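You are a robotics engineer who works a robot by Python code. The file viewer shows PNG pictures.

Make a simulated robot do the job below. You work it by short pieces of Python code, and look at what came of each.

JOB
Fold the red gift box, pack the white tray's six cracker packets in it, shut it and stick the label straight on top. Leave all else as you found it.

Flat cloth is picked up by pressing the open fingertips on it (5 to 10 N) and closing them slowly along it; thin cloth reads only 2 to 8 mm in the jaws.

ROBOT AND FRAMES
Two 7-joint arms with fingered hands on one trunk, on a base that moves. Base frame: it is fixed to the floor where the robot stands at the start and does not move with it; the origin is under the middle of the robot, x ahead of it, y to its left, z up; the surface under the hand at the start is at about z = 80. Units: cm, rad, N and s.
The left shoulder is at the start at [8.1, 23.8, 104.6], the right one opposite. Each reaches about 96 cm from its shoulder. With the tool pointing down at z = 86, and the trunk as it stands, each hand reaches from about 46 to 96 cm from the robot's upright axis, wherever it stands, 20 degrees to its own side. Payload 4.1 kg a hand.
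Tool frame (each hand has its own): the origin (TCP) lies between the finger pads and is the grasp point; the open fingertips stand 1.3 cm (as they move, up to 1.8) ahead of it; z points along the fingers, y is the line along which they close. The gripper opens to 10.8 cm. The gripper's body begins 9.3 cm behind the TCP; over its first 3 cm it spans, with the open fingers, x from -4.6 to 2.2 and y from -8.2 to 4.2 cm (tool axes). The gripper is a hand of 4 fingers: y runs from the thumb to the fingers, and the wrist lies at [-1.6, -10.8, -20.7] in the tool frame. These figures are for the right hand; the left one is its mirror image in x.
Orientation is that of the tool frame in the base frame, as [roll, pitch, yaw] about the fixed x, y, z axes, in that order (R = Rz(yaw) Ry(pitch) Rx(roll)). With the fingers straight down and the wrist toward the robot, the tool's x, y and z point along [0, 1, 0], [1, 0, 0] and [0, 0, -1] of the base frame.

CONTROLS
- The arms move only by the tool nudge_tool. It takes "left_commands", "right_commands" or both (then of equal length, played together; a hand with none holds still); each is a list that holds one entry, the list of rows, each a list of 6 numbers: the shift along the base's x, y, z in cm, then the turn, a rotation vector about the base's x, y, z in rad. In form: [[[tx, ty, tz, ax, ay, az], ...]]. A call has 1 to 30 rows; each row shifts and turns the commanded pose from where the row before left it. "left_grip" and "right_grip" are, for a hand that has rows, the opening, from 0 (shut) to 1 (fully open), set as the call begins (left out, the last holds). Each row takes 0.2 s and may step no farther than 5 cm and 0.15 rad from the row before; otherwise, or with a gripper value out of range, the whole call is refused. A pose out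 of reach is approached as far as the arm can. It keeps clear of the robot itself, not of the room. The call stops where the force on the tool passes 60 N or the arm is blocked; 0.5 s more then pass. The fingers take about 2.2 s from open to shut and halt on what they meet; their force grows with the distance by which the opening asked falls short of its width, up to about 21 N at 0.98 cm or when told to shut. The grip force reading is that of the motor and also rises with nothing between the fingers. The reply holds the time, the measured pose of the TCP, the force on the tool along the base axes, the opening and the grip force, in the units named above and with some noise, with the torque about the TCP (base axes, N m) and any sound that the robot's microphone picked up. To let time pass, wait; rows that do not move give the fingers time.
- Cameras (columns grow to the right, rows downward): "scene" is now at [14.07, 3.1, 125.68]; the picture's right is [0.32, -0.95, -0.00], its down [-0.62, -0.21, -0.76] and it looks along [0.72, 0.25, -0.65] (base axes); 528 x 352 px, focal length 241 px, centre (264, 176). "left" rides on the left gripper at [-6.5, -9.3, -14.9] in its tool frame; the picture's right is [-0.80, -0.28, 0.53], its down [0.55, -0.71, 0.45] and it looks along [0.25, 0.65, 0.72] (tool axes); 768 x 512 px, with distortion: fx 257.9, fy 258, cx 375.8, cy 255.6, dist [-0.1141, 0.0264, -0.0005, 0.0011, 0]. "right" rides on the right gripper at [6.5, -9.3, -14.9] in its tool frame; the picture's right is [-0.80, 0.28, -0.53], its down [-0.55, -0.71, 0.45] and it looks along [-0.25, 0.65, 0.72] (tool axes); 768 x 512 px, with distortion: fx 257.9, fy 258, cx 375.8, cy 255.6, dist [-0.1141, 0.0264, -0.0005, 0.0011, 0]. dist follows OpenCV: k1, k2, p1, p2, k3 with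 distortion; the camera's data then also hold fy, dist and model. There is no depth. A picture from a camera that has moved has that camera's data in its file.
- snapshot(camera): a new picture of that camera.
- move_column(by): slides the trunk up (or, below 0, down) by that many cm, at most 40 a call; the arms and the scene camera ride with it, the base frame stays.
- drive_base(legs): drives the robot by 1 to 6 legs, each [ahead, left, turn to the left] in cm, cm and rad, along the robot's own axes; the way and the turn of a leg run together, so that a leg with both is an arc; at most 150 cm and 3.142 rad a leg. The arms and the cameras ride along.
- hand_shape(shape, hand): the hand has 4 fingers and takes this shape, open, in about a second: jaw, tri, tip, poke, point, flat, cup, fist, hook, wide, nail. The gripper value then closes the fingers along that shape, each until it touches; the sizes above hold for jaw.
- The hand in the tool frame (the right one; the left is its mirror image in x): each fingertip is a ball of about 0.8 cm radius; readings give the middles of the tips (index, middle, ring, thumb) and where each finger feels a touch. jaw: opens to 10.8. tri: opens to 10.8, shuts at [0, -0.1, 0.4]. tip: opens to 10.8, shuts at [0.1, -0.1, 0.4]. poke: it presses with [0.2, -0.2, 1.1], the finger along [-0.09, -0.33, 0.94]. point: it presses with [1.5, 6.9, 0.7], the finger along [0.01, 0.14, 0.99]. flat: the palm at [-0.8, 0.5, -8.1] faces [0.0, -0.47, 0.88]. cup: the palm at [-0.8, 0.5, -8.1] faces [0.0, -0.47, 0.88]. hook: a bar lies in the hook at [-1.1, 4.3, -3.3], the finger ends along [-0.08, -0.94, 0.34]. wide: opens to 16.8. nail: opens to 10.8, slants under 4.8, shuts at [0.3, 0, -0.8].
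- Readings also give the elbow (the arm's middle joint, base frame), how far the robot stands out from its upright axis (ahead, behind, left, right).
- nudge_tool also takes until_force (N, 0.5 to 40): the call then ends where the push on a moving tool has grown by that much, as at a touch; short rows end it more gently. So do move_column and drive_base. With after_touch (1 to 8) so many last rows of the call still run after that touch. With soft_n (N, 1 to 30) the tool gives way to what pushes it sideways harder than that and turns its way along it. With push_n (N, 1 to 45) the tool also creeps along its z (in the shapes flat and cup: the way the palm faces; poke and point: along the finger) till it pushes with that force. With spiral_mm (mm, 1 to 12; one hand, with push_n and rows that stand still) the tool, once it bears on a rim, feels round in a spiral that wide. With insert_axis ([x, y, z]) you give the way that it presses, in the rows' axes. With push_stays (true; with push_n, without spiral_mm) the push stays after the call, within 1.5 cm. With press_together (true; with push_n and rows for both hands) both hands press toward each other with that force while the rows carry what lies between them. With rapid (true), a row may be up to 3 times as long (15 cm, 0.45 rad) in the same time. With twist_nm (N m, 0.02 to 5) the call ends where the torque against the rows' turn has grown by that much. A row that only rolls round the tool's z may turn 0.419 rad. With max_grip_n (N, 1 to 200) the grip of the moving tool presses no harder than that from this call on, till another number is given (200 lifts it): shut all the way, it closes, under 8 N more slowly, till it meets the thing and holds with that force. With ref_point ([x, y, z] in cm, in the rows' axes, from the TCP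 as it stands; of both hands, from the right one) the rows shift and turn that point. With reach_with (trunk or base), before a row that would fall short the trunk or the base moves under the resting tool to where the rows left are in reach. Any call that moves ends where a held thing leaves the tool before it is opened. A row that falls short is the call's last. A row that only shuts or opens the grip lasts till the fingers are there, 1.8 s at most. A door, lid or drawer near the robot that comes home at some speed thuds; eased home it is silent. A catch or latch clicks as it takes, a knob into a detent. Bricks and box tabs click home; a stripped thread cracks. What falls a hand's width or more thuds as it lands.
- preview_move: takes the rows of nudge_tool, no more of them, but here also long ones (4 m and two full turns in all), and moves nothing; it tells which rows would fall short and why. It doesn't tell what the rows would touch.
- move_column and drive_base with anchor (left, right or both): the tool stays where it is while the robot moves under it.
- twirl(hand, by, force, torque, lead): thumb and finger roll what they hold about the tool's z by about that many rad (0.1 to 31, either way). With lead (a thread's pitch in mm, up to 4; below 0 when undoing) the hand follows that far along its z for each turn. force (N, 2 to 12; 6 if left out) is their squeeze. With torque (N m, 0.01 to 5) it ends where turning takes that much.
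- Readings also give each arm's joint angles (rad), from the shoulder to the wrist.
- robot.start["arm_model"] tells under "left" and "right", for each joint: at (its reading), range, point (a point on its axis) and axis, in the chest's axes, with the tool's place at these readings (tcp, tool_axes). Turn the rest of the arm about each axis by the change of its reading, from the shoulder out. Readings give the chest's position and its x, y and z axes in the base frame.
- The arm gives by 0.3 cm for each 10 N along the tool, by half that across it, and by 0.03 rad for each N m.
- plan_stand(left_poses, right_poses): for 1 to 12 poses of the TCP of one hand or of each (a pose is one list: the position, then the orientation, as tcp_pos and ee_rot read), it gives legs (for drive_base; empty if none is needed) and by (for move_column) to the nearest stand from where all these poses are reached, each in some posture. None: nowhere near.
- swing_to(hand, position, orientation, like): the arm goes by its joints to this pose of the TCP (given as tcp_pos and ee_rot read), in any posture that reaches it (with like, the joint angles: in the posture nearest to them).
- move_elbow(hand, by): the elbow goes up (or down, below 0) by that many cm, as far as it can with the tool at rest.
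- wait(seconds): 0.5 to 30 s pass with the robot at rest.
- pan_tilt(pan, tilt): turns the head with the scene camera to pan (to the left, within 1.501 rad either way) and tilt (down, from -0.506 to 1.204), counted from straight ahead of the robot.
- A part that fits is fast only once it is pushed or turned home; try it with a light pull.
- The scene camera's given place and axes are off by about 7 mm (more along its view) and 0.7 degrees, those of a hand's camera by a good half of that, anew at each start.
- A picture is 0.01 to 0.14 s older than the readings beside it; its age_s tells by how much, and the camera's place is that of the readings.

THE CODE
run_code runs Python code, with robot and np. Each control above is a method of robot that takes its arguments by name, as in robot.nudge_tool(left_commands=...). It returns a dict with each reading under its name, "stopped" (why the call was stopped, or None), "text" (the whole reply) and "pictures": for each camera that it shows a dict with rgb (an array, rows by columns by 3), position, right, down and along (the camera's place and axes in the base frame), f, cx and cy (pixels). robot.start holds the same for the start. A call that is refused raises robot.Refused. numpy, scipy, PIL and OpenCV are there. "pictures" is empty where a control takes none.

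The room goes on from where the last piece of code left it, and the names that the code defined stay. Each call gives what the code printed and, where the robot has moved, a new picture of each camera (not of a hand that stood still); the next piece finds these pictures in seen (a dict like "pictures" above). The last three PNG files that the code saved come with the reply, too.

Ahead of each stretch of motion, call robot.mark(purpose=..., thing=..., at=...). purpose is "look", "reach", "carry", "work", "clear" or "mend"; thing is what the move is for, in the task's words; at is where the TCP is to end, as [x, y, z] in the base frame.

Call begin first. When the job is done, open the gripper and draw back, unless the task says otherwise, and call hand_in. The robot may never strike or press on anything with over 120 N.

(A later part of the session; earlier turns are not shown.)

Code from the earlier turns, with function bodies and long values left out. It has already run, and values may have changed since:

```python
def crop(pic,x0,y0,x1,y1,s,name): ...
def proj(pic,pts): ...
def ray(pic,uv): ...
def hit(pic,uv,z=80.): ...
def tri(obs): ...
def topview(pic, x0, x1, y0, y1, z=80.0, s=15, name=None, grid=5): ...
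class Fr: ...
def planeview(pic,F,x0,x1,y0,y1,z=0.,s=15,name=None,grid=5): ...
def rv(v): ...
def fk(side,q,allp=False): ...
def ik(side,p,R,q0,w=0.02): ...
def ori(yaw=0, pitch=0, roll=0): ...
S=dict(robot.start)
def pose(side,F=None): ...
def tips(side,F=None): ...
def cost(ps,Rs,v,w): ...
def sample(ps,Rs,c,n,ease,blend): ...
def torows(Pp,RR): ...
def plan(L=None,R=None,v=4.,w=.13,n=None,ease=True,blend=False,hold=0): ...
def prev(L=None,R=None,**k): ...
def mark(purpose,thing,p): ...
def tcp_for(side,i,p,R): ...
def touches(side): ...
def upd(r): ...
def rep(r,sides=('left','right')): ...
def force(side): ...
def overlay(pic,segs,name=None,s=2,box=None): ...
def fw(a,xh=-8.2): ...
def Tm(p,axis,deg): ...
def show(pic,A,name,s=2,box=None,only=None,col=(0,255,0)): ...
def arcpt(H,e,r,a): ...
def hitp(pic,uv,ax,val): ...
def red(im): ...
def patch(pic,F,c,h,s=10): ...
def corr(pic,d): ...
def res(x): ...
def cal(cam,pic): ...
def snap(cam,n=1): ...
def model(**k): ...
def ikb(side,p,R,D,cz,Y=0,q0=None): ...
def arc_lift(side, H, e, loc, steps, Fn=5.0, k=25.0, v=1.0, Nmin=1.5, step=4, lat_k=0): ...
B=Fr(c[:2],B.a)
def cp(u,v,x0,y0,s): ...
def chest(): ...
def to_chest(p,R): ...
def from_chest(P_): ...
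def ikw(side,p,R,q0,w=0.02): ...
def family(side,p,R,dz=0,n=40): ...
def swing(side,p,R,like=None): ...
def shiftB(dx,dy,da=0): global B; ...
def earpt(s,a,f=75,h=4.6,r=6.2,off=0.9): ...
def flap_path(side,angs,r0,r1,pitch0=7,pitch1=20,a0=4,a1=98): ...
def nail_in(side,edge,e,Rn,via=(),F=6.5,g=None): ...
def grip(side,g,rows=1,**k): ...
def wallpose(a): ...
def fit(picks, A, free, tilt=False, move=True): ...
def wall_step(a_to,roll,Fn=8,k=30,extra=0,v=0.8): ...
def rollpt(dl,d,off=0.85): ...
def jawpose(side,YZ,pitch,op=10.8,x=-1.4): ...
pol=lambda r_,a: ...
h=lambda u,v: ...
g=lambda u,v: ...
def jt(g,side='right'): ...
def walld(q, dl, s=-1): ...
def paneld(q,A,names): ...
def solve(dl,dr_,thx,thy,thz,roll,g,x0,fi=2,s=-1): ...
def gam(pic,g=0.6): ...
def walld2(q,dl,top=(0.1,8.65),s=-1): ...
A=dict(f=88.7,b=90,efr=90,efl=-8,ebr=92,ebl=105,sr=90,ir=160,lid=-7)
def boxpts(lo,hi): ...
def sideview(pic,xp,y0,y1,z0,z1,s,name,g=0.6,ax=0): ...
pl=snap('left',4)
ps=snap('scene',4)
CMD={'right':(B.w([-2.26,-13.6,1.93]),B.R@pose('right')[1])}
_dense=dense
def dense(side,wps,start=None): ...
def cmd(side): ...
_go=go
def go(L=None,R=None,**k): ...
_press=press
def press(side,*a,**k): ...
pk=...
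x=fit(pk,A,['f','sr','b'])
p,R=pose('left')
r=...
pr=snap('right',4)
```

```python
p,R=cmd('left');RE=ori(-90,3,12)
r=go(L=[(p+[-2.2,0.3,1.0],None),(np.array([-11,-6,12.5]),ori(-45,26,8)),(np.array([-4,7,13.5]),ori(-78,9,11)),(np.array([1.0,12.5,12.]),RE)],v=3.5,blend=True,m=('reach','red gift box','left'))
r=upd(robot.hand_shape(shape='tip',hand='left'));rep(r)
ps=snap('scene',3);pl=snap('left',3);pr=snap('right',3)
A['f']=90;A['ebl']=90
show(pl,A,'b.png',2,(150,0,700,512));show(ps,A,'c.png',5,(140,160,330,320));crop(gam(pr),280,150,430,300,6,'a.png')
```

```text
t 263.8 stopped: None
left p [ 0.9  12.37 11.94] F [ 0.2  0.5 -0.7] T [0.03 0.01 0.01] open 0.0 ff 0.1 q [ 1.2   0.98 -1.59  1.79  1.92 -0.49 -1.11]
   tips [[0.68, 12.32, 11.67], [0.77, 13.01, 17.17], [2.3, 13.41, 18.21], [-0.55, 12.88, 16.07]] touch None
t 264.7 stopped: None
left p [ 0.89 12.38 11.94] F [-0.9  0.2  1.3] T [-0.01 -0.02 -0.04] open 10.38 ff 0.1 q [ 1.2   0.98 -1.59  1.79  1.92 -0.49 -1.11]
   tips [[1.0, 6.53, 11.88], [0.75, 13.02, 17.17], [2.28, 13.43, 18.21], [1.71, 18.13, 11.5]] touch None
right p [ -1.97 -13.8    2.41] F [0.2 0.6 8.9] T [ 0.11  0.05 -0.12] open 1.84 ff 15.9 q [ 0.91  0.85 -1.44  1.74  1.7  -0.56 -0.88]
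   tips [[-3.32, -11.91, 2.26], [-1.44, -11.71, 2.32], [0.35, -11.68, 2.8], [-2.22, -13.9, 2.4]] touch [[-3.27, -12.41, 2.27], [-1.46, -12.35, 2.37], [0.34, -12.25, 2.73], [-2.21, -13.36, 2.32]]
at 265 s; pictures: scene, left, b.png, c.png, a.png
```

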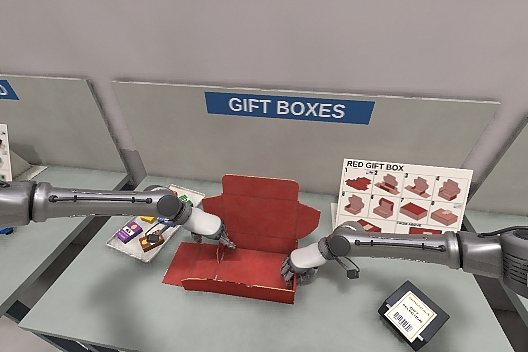

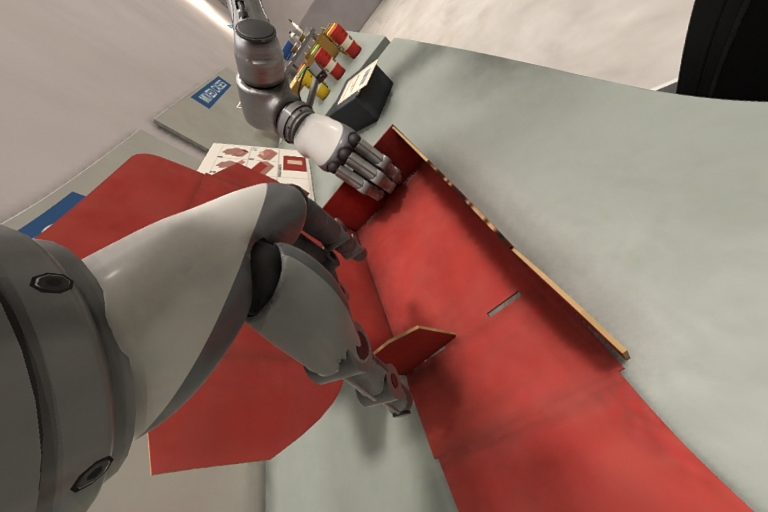

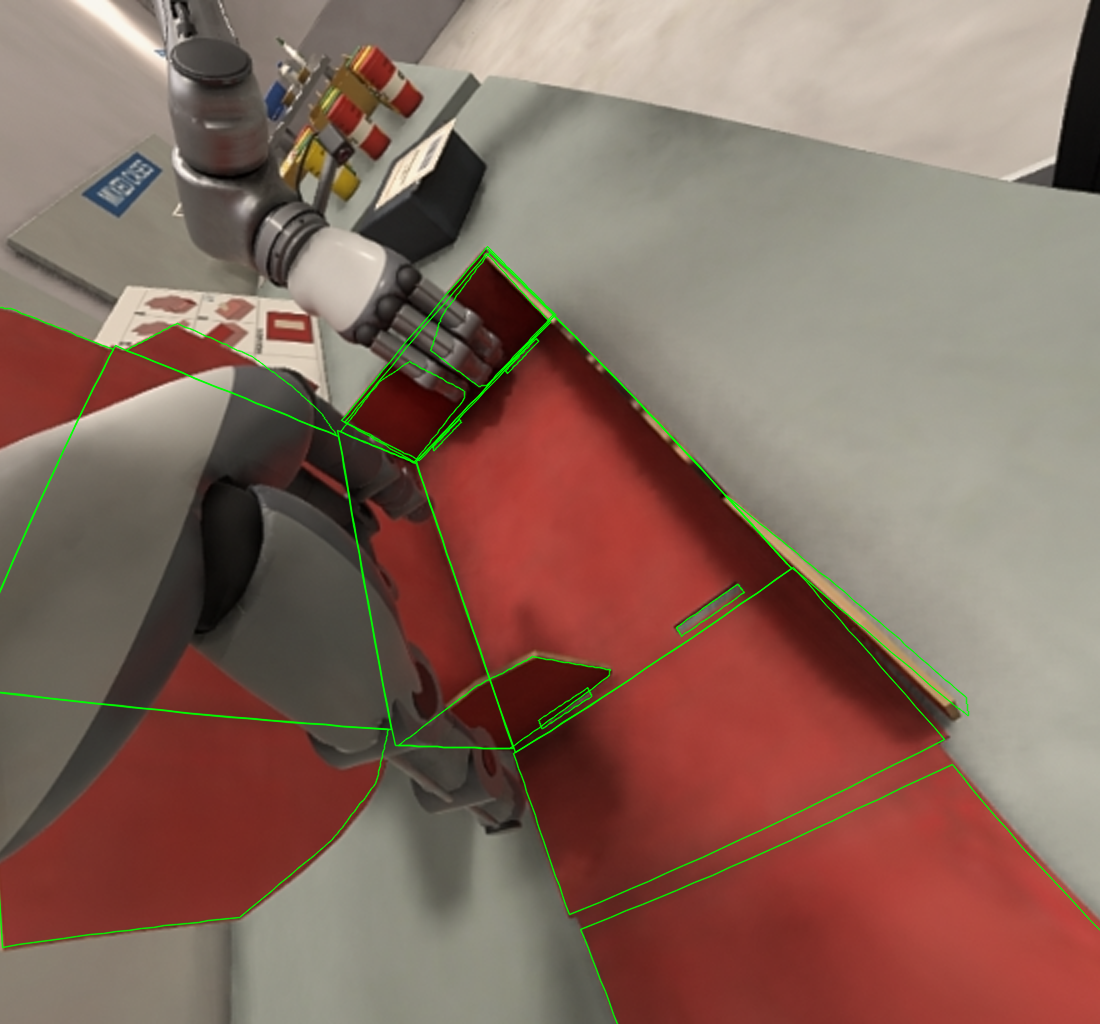

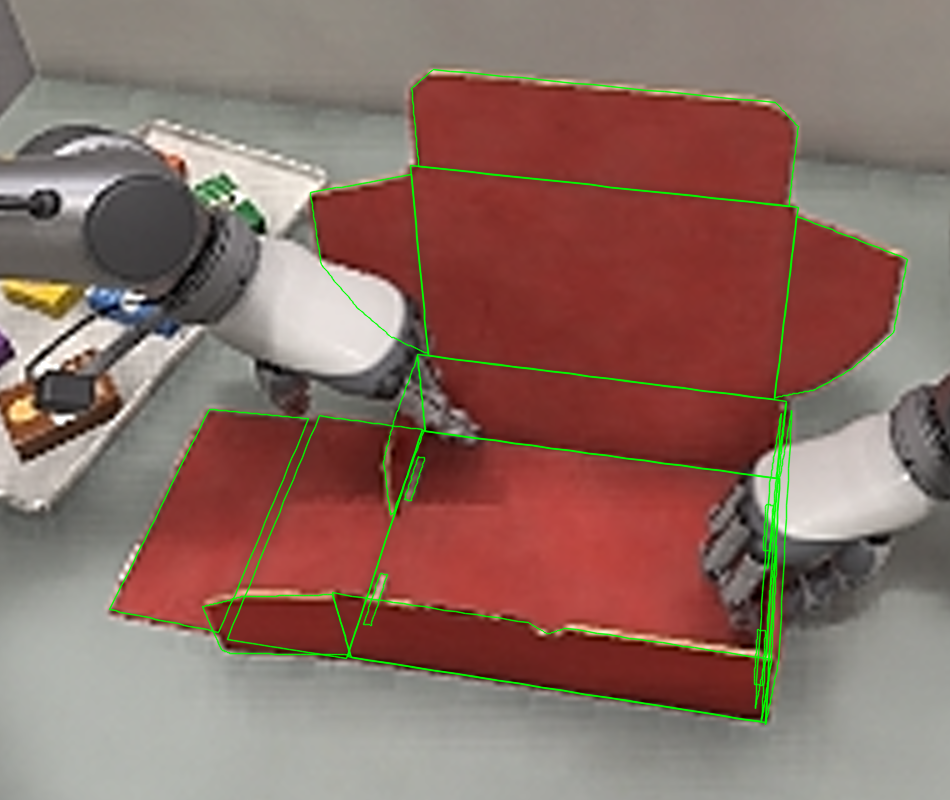

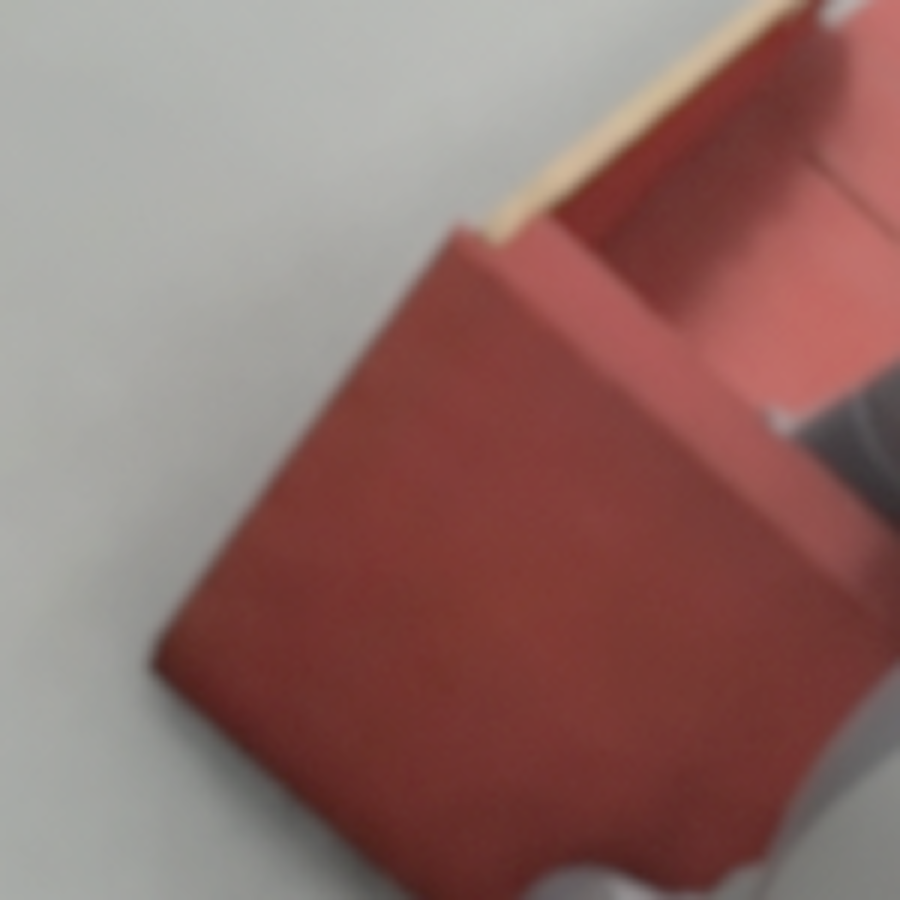

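```python
CMD.pop('left',None)
pe=np.array([2.9,12.8,5.4])-RE@np.array([-0.1,-0.05,0.35])
r=go(L=[(pe+[-0.5,0,3],RE),(pe,RE)],lg=0.2,v=1.0,blend=True,m=('reach','red gift box','left'),quiet=True)
r=grip('left',0.0)
r=go(L=[(pe+[-0.65,0,-1.2],None)],v=0.25,ease=False,until_force=14,m=('work','red gift box','left'))
r=press('left',14,rows=3);rep(r,('right',))
ps=snap('scene',3);pl=snap('left',3);pr=snap('right',3)
A['b']=90
show(pl,A,'b.png',3,(230,30,560,400));show(ps,A,'c.png',5,(140,160,330,320))
```

```text
t 268.1 stopped: None
left p [ 2.98 12.74  5.67] F [ 0.1 -0.4  0.4] T [-0.01  0.    0.02] open 0.15 ff 21.5 q [ 1.1   0.86 -1.53  1.58  1.98 -0.55 -1.28]
   tips [[2.8, 12.42, 5.28], [2.75, 13.43, 11.05], [4.41, 13.88, 12.26], [2.96, 13.74, 5.22]] touch [[2.91, 12.86, 5.33], None, None, [2.88, 13.11, 5.35]]
t 269.8 stopped: None
left p [ 2.3  12.79  4.85] F [-0.5 -0.5  6.5] T [-0.01 -0.05  0.05] open 0.0 ff 21.5 q [ 1.08  0.86 -1.53  1.58  1.97 -0.53 -1.29]
   tips [[2.13, 12.32, 4.48], [1.87, 13.37, 11.23], [3.42, 13.48, 12.33], [2.27, 13.7, 4.62]] touch [[2.17, 12.94, 4.41], None, None, [2.3, 13.15, 4.53]]
t 270.9 stopped: None
left p [ 2.31 12.77  4.81] F [-1.5  0.4 12.7] T [ 0.01 -0.05  0.02] open 0.0 ff 21.1 q [ 1.08  0.86 -1.53  1.58  1.96 -0.53 -1.29]
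   tips [[2.14, 12.3, 4.44], [1.87, 13.35, 11.19], [3.43, 13.45, 12.29], [2.28, 13.68, 4.58]] touch [[2.25, 12.84, 4.3], None, None, [2.22, 13.21, 4.48]]
t 270.9 stopped: None
right p [ -1.96 -13.62   2.36] F [0.5 1.7 7.1] T [ 0.05  0.03 -0.03] open 1.65 ff 12.3 q [ 0.91  0.85 -1.44  1.74  1.7  -0.56 -0.88]
   tips [[-3.29, -11.68, 2.27], [-1.33, -11.58, 2.25], [0.45, -11.48, 2.56], [-2.14, -13.7, 2.24]] touch [[-3.26, -12.2, 2.25], [-1.29, -12.14, 2.28], [0.39, -12.22, 2.54], [-2.14, -13.16, 2.32]]
at 271 s; pictures: scene, left, b.png, c.png
```

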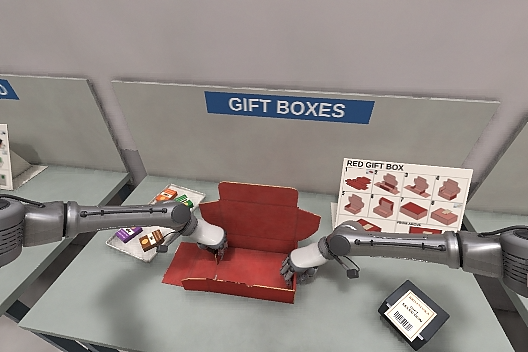

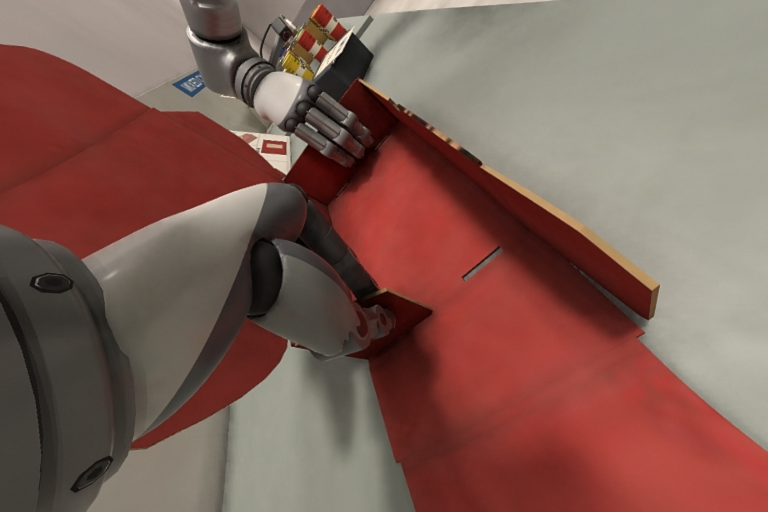

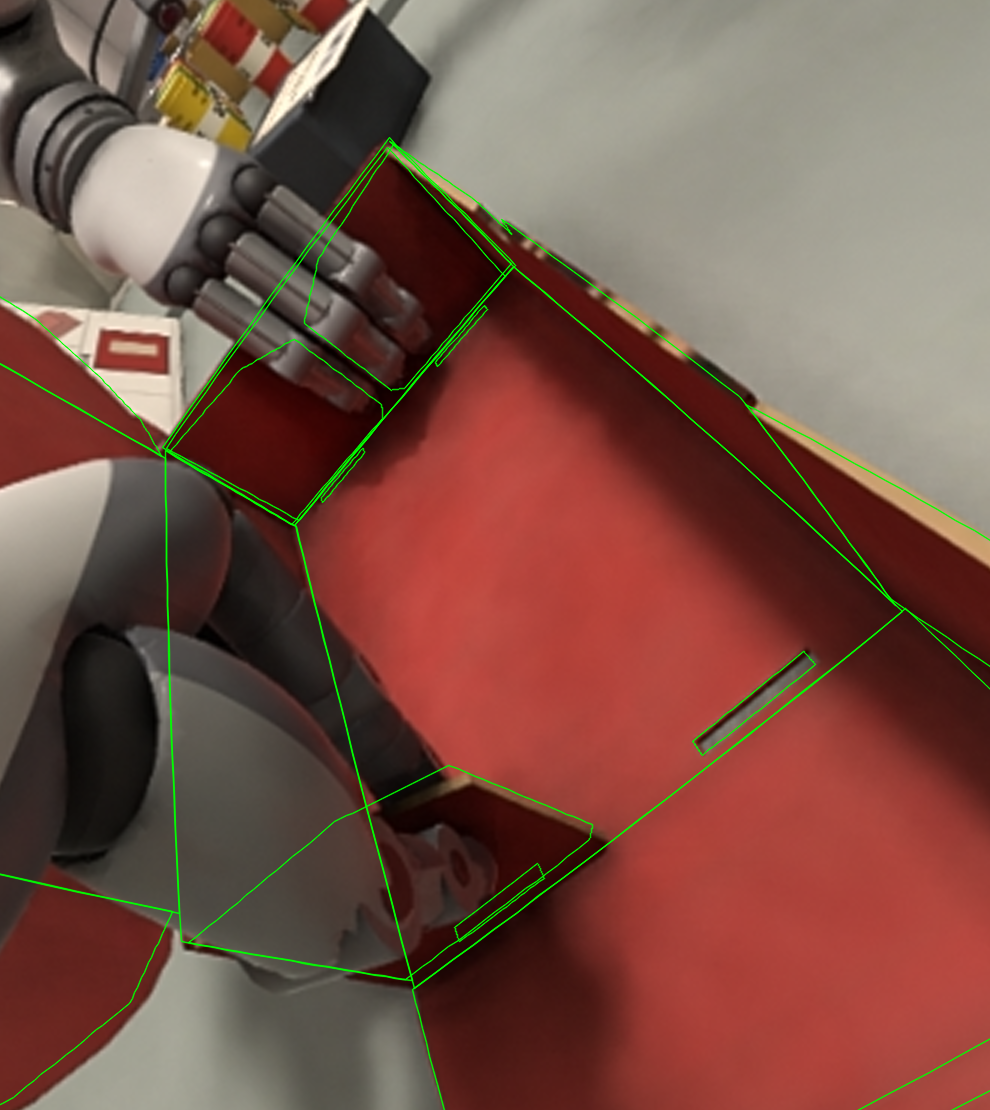

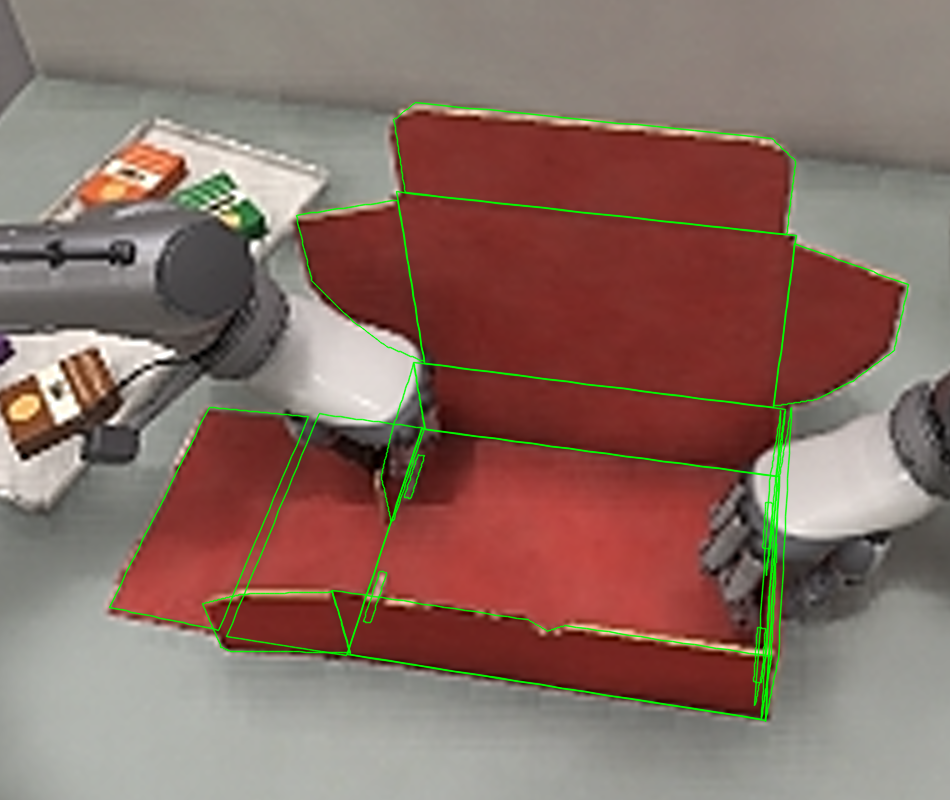

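```python
crop(ps,320,140,490,270,5,'a.png')
crop(seen['left'] if 'left' in seen else pl,200,100,330,200,7,'b.png')
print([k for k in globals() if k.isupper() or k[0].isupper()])
```

```text
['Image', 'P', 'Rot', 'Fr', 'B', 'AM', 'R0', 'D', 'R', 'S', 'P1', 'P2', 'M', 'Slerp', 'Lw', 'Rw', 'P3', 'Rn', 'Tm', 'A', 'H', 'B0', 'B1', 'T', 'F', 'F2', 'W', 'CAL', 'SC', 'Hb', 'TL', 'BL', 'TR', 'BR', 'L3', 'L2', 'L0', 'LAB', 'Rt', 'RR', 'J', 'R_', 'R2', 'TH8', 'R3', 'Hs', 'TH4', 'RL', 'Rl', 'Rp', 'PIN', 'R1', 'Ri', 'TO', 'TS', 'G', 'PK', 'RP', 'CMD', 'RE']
at 271 s; pictures: a.png, b.png
```

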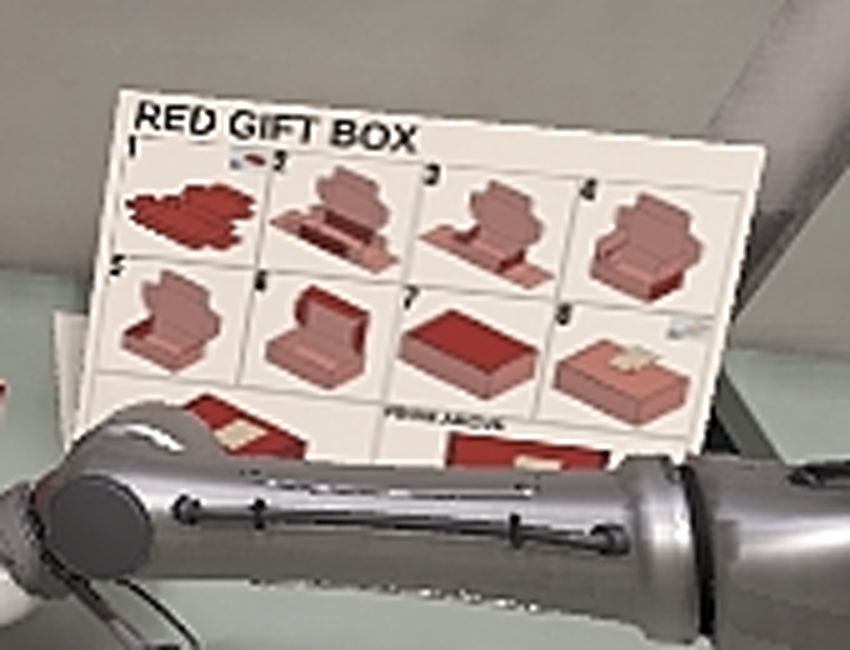

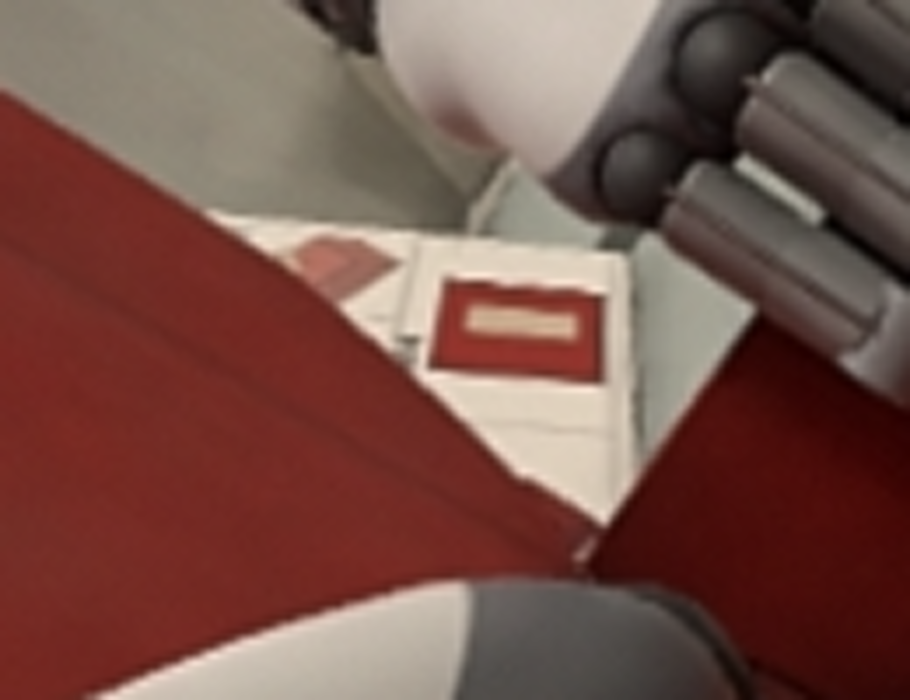

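```python
CARD=np.array([hitp(ps,(344.2,158),2,26),hitp(ps,(473,169),2,26),hitp(ps,(457,254),2,0),hitp(ps,(333,236),2,0)]);print(np.round(CARD,1));CARDw=B.w(CARD)
ring=tips('right')[2];loc=np.array(S['right_fingertips'][2]);print(loc)
for yaw,pt,rl in [(92,12,28),(88,12,28),(85,10,26)]:
    R_=rv([0,np.radians(rl),0])@ori(yaw,pt,0);p_=np.array([ring[0],ring[1],2.1])-R_@loc
    q,e=ikw('right',p_,R_,S['right_joint angles']);J=np.array([from_chest(j) for j in fk('right',q,True)[2]])
    print(yaw,np.round(p_,1),np.round(q,2),'elbow',np.round(J[3],0),'wrist',np.round(J[5],0))
    print('   ',np.round(np.array([[-3.7,2.5,-9.3],[-4.9,-1.5,-11.5],[-4.6,-5,-14]]+S['right_fingertips'])@R_.T+p_,1).tolist())
    prev(R=[(p_,R_)])
```

```text
[[ 33.4 -27.1  26. ]
 [ 33.3 -69.5  26. ]
 [ 17.5 -69.8   0. ]
 [ 18.8 -26.8   0. ]]
[-2.79  1.63 -0.03]
92 [ -2.1 -13.2   3.1] [ 0.79  0.69 -1.11  1.34  2.11 -0.99 -0.93] elbow [-15. -48.  34.] wrist [  8. -28.  18.]
    [[5.6, -12.5, 9.8], [7.4, -16.9, 10.4], [8.1, -20.8, 11.9], [-2.9, -11.0, 3.6], [-1.3, -11.3, 2.7], [0.4, -11.5, 2.1], [-2.4, -13.2, 3.0]]
6 rows: every row is in reach
right fingertips at the last pose, as now bent (base frame): [[75.3, 9.1, 83.7], [77.0, 9.2, 82.8], [78.7, 9.1, 82.2], [76.2, 7.0, 83.2]]
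88 [ -2.2 -13.    3.1] [ 0.79  0.72 -1.14  1.41  2.07 -0.91 -0.83] elbow [-15. -49.  35.] wrist [  7. -28.  18.]
    [[5.6, -12.6, 9.9], [7.1, -17.0, 10.5], [7.5, -20.9, 12.3], [-2.9, -10.8, 3.6], [-1.2, -11.1, 2.7], [0.4, -11.5, 2.1], [-2.5, -13.0, 3.1]]
6 rows: every row is in reach
right fingertips at the last pose, as now bent (base frame): [[75.3, 9.4, 83.7], [77.0, 9.3, 82.8], [78.7, 9.1, 82.2], [76.1, 7.2, 83.2]]
85 [ -2.3 -12.8   3.1] [ 0.84  0.76 -1.24  1.49  2.02 -0.79 -0.73] elbow [-14. -49.  36.] wrist [  6. -27.  20.]
    [[5.3, -12.3, 10.1], [6.7, -16.7, 11.0], [6.9, -20.6, 13.0], [-2.9, -10.6, 3.5], [-1.2, -11.1, 2.6], [0.4, -11.5, 2.1], [-2.5, -12.8, 3.1]]
6 rows: every row is in reach
right fingertips at the last pose, as now bent (base frame): [[75.3, 9.6, 83.6], [77.0, 9.4, 82.7], [78.7, 9.1, 82.2], [76.0, 7.4, 83.2]]
at 271 s; pictures: scene
```

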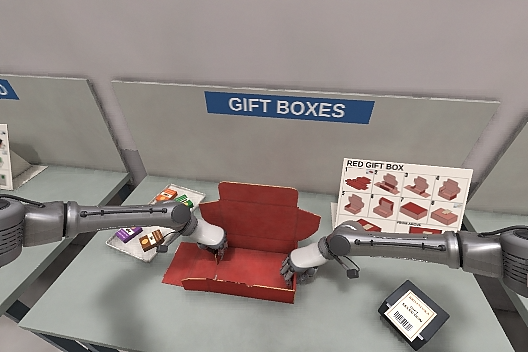

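```python
wp=[]
for f in (0.33,0.66,1.0):
    R_=rv([0,np.radians(33*f),0])@ori(101.5-8.5*f,6,0);wp.append((np.array([ring[0]-0.1,ring[1]-0.15,2.15+0.1*f])-R_@loc,R_))
r=go(R=wp,rg=0.0,v=0.6,w=0.07,until_force=25,m=('work','red gift box'));rep(r,('left',))
ps=snap('scene',3);pl=snap('left',3);pr=snap('right',3)
crop(gam(pl),240,60,400,220,6,'b.png');crop(gam(pr),300,150,600,420,3,'a.png');crop(ps,240,190,360,320,7,'c.png')
```

```text
t 273.4 stopped: None
right p [ -2.   -13.53   3.58] F [-1.7 -4.3  0.4] T [ 0.06 -0.99  0.07] open 1.25 ff 20.9 q [ 0.91  0.68 -1.25  1.29  2.18 -1.04 -0.92]
   tips [[-2.98, -11.88, 4.0], [-1.35, -11.66, 3.03], [0.45, -11.83, 2.44], [-2.25, -13.8, 3.51]] touch [[-2.99, -12.33, 4.03], [-1.39, -12.39, 3.07], [0.49, -12.36, 2.38], [-2.34, -13.3, 3.47]]
t 273.4 stopped: None
left p [ 2.6 12.6  5. ] F [-0.7  0.5 16.3] T [0.04 0.02 0.03] open 0.0 ff 21.1 q [ 1.07  0.86 -1.52  1.57  1.96 -0.53 -1.3 ]
   tips [[2.45, 12.3, 4.62], [2.15, 13.2, 11.38], [3.7, 13.31, 12.48], [2.57, 13.51, 4.77]] touch [[2.51, 12.62, 4.56], None, None, [2.46, 13.06, 4.69]]
at 273 s; pictures: scene, right, b.png, a.png, c.png
```

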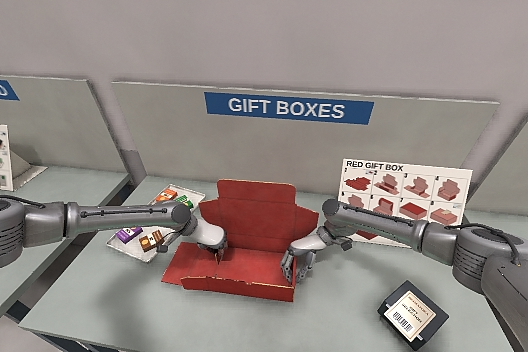

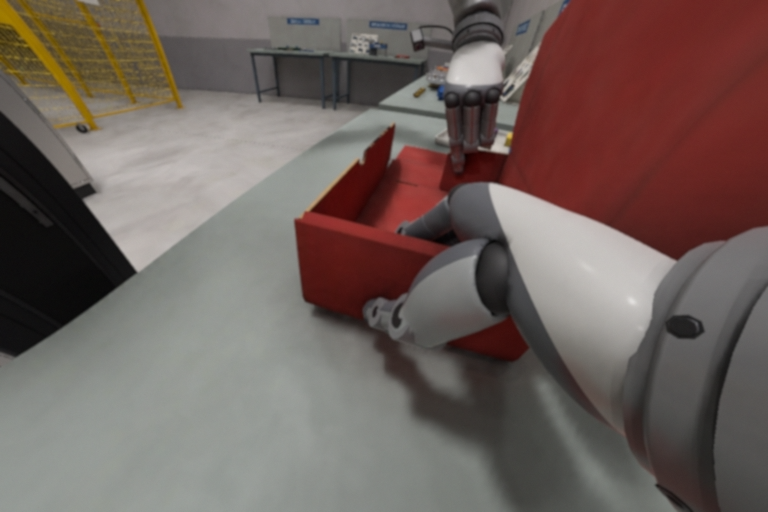

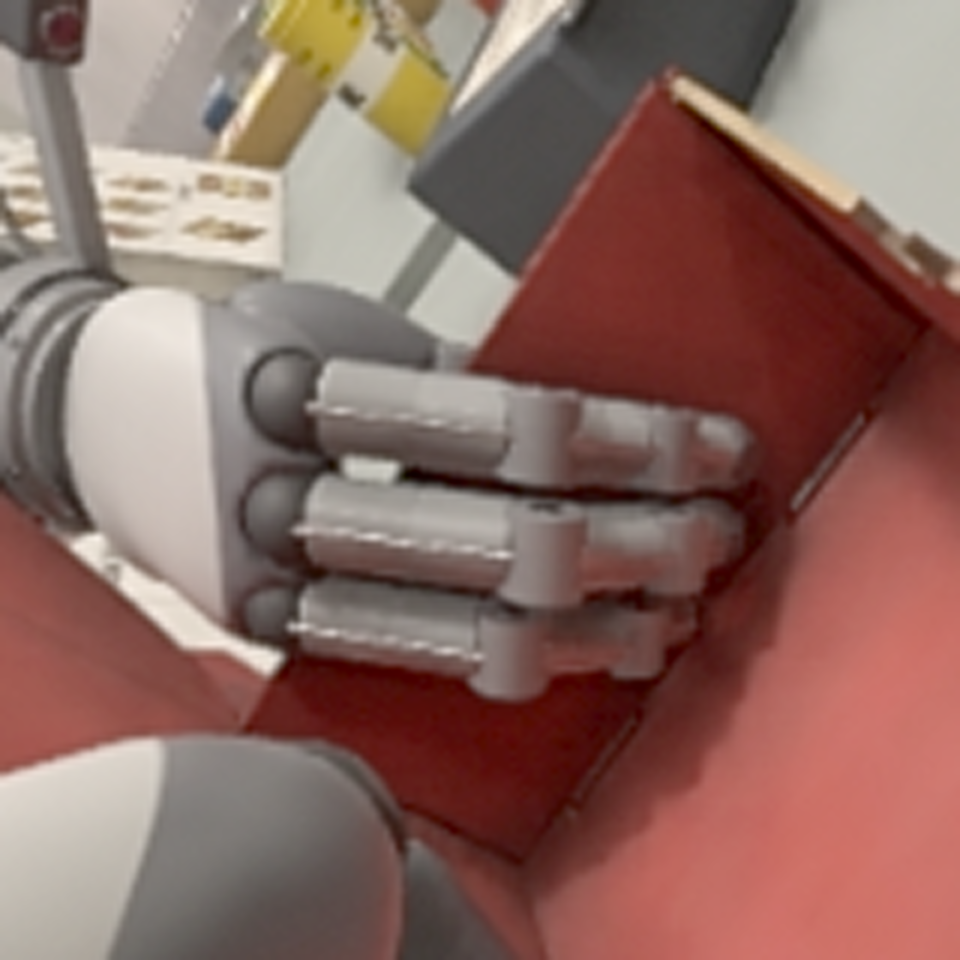

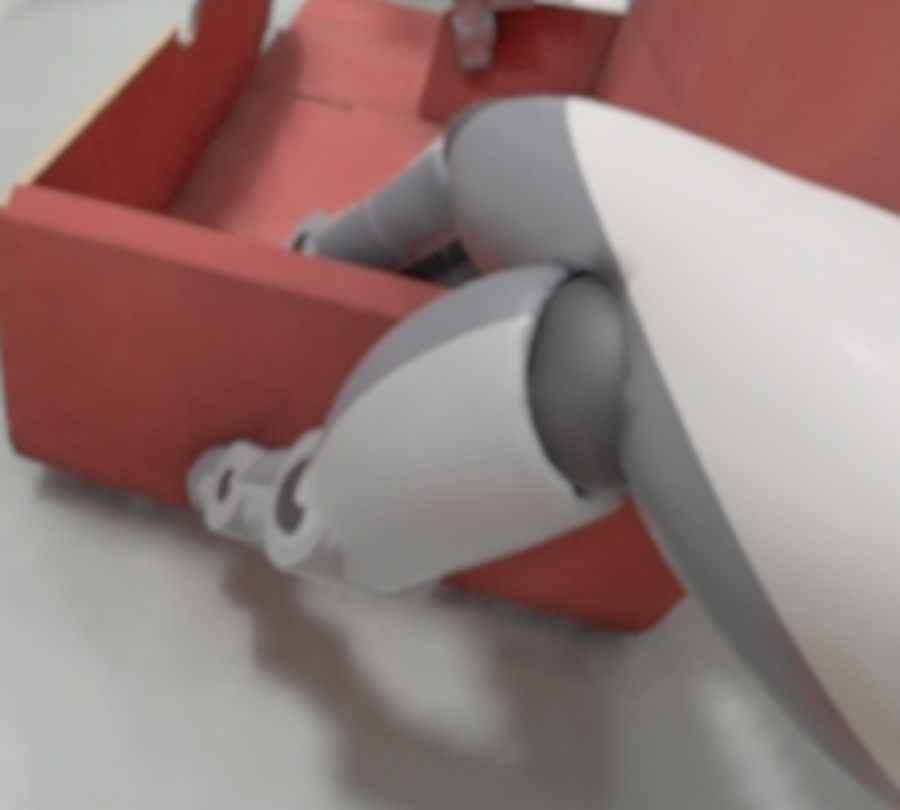

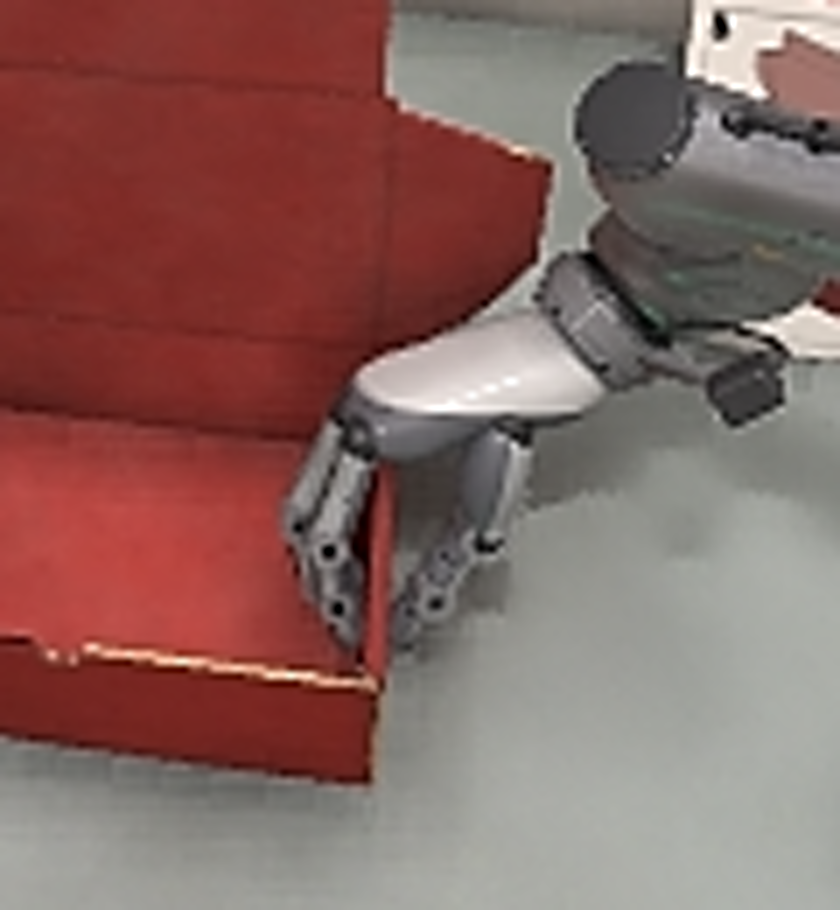

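```python
p,R=cmd('right')
r=go(R=[(p+[0,0.1,-1.9],None)],v=0.16,ease=False,until_force=38,m=('work','red gift box'));rep(r,('left',))
pl=snap('left',3);pr=snap('right',3)
crop(gam(pl),240,60,400,220,6,'b.png');crop(gam(pr),280,150,600,420,3,'a.png')
```

```text
t 276.3 stopped: None
right p [ -1.83 -13.43   2.6 ] F [ -8.  -10.1  23.7] T [ 0.46 -1.95 -0.1 ] open 1.17 ff 20.9 q [ 0.9   0.66 -1.25  1.26  2.18 -1.02 -0.96]
   tips [[-2.77, -11.73, 3.02], [-1.08, -11.67, 2.07], [0.53, -11.64, 1.48], [-2.07, -13.7, 2.52]] touch [[-2.7, -12.2, 2.9], [-1.21, -12.28, 2.14], [0.55, -12.29, 1.5], [-2.15, -13.22, 2.44]]
t 276.3 stopped: None
left p [ 2.44 12.56  4.73] F [ 0.8  0.5 14.1] T [ 0.01 -0.01  0.09] open 0.0 ff 20.8 q [ 1.06  0.85 -1.52  1.56  1.97 -0.54 -1.3 ]
   tips [[2.3, 12.26, 4.35], [1.98, 13.15, 11.11], [3.52, 13.26, 12.22], [2.41, 13.47, 4.5]] touch [[2.36, 12.56, 4.23], None, None, [2.44, 12.94, 4.39]]
at 276 s; pictures: scene, right, b.png, a.png
```

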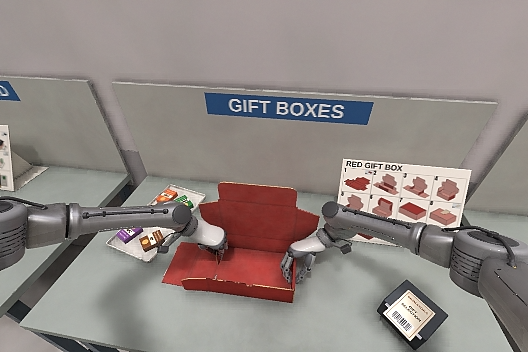

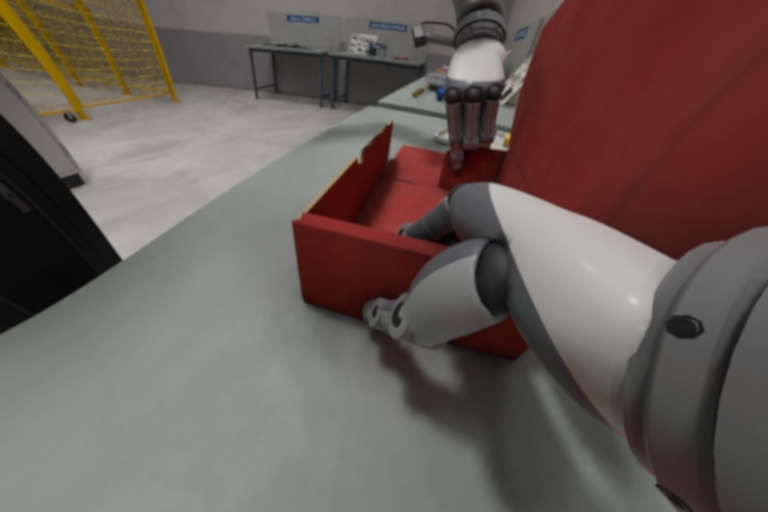

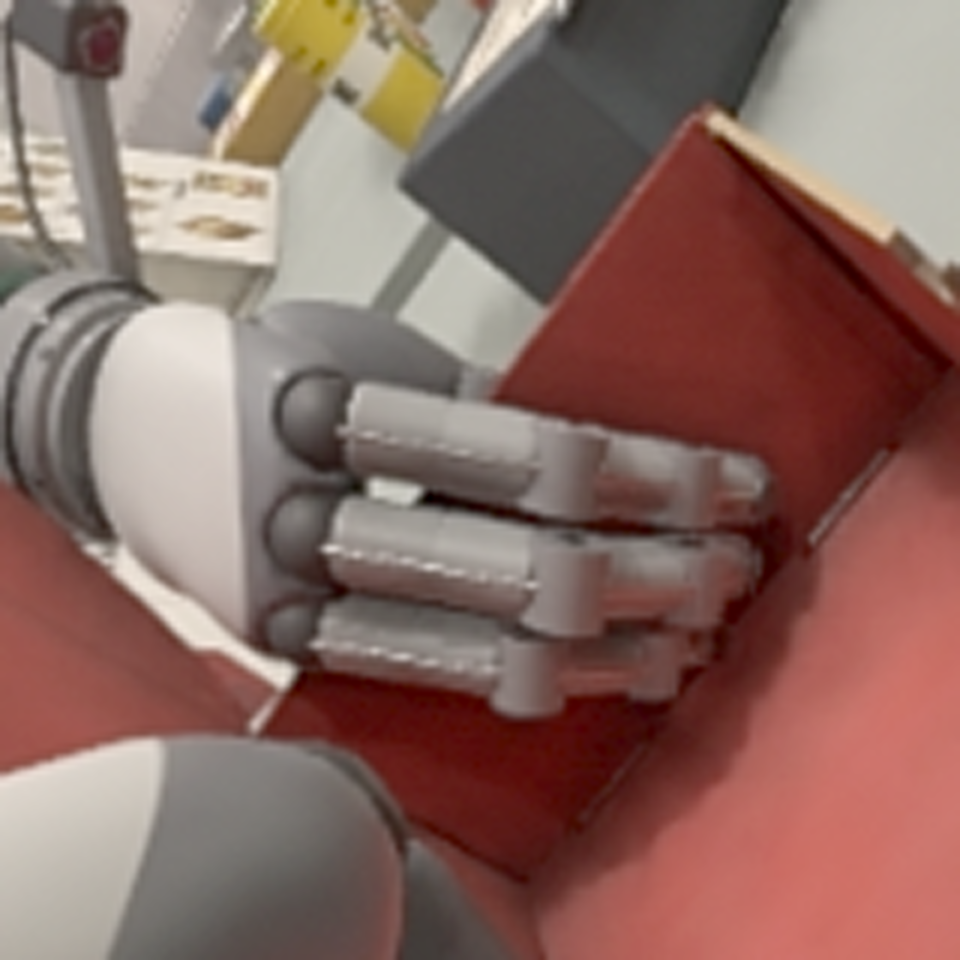

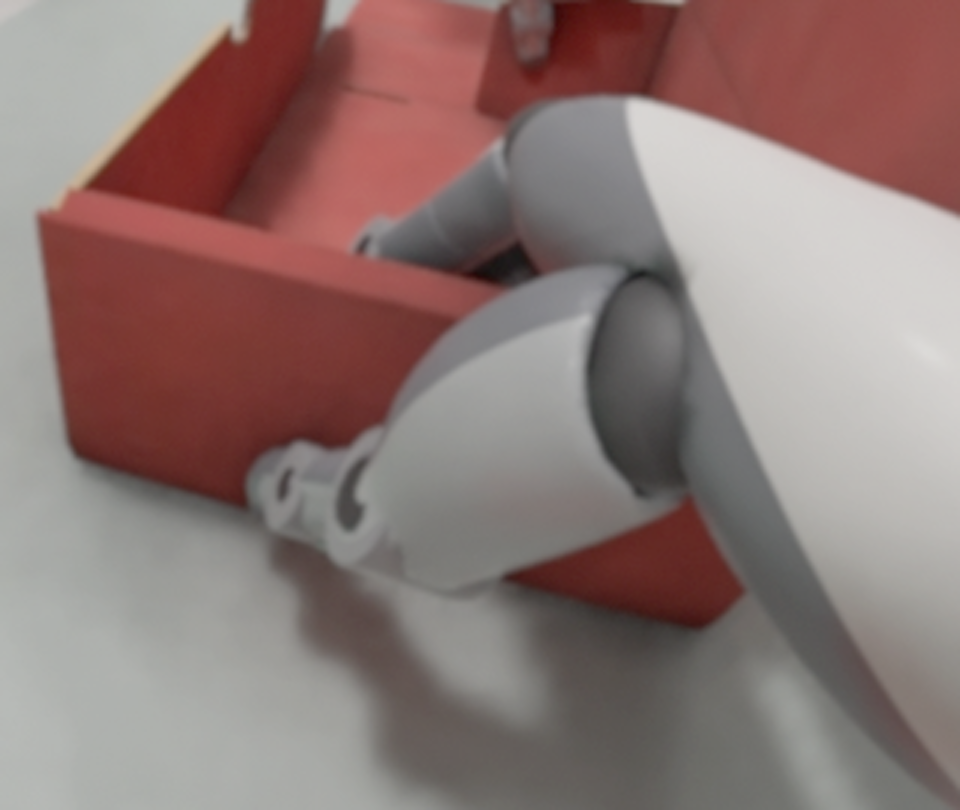

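```python
p,R=cmd('right');rg_=p+R@loc
R_=rv([0,np.radians(5),0])@R
r=go(R=[(rg_+[-0.45,-0.25,-0.6]-R_@loc,R_)],n=9,ease=False,hold=2,until_force=22,m=('work','red gift box'));rep(r,('left',))
pl=snap('left',3);pr=snap('right',3)
crop(gam(pl),240,60,400,220,6,'b.png');crop(gam(pr),280,150,600,420,3,'a.png')
```

```text
t 278.9 stopped: stopped in row 11 (right hand): the force on the tool changed by as much as was asked; the commanded pose now lies on the row's line, as far along as the tool got
right p [ -1.35 -13.36   2.63] F [-0.1 -3.1  3.2] T [ 0.03 -0.87  0.09] open 1.14 ff 20.7 q [ 0.89  0.66 -1.23  1.25  2.18 -1.04 -0.98]
   tips [[-2.31, -11.67, 3.06], [-0.63, -11.58, 2.13], [0.99, -11.53, 1.54], [-1.59, -13.63, 2.54]] touch [[-2.13, -12.1, 2.98], [-0.68, -12.21, 2.13], [1.05, -12.05, 1.52], [-1.7, -13.15, 2.53]]
t 278.9 stopped: stopped in row 11 (right hand): the force on the tool changed by as much as was asked; the commanded pose now lies on the row's line, as far along as the tool got
left p [ 2.65 12.7   4.72] F [ 0.9 -0.3 15.8] T [-0.   -0.02  0.04] open 0.01 ff 21.1 q [ 1.07  0.85 -1.52  1.56  1.96 -0.54 -1.3 ]
   tips [[2.51, 12.4, 4.34], [2.19, 13.3, 11.1], [3.74, 13.41, 12.21], [2.62, 13.61, 4.49]] touch [[2.55, 12.75, 4.28], None, None, [2.66, 13.11, 4.39]]
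at 279 s; pictures: scene, right, b.png, a.png
```

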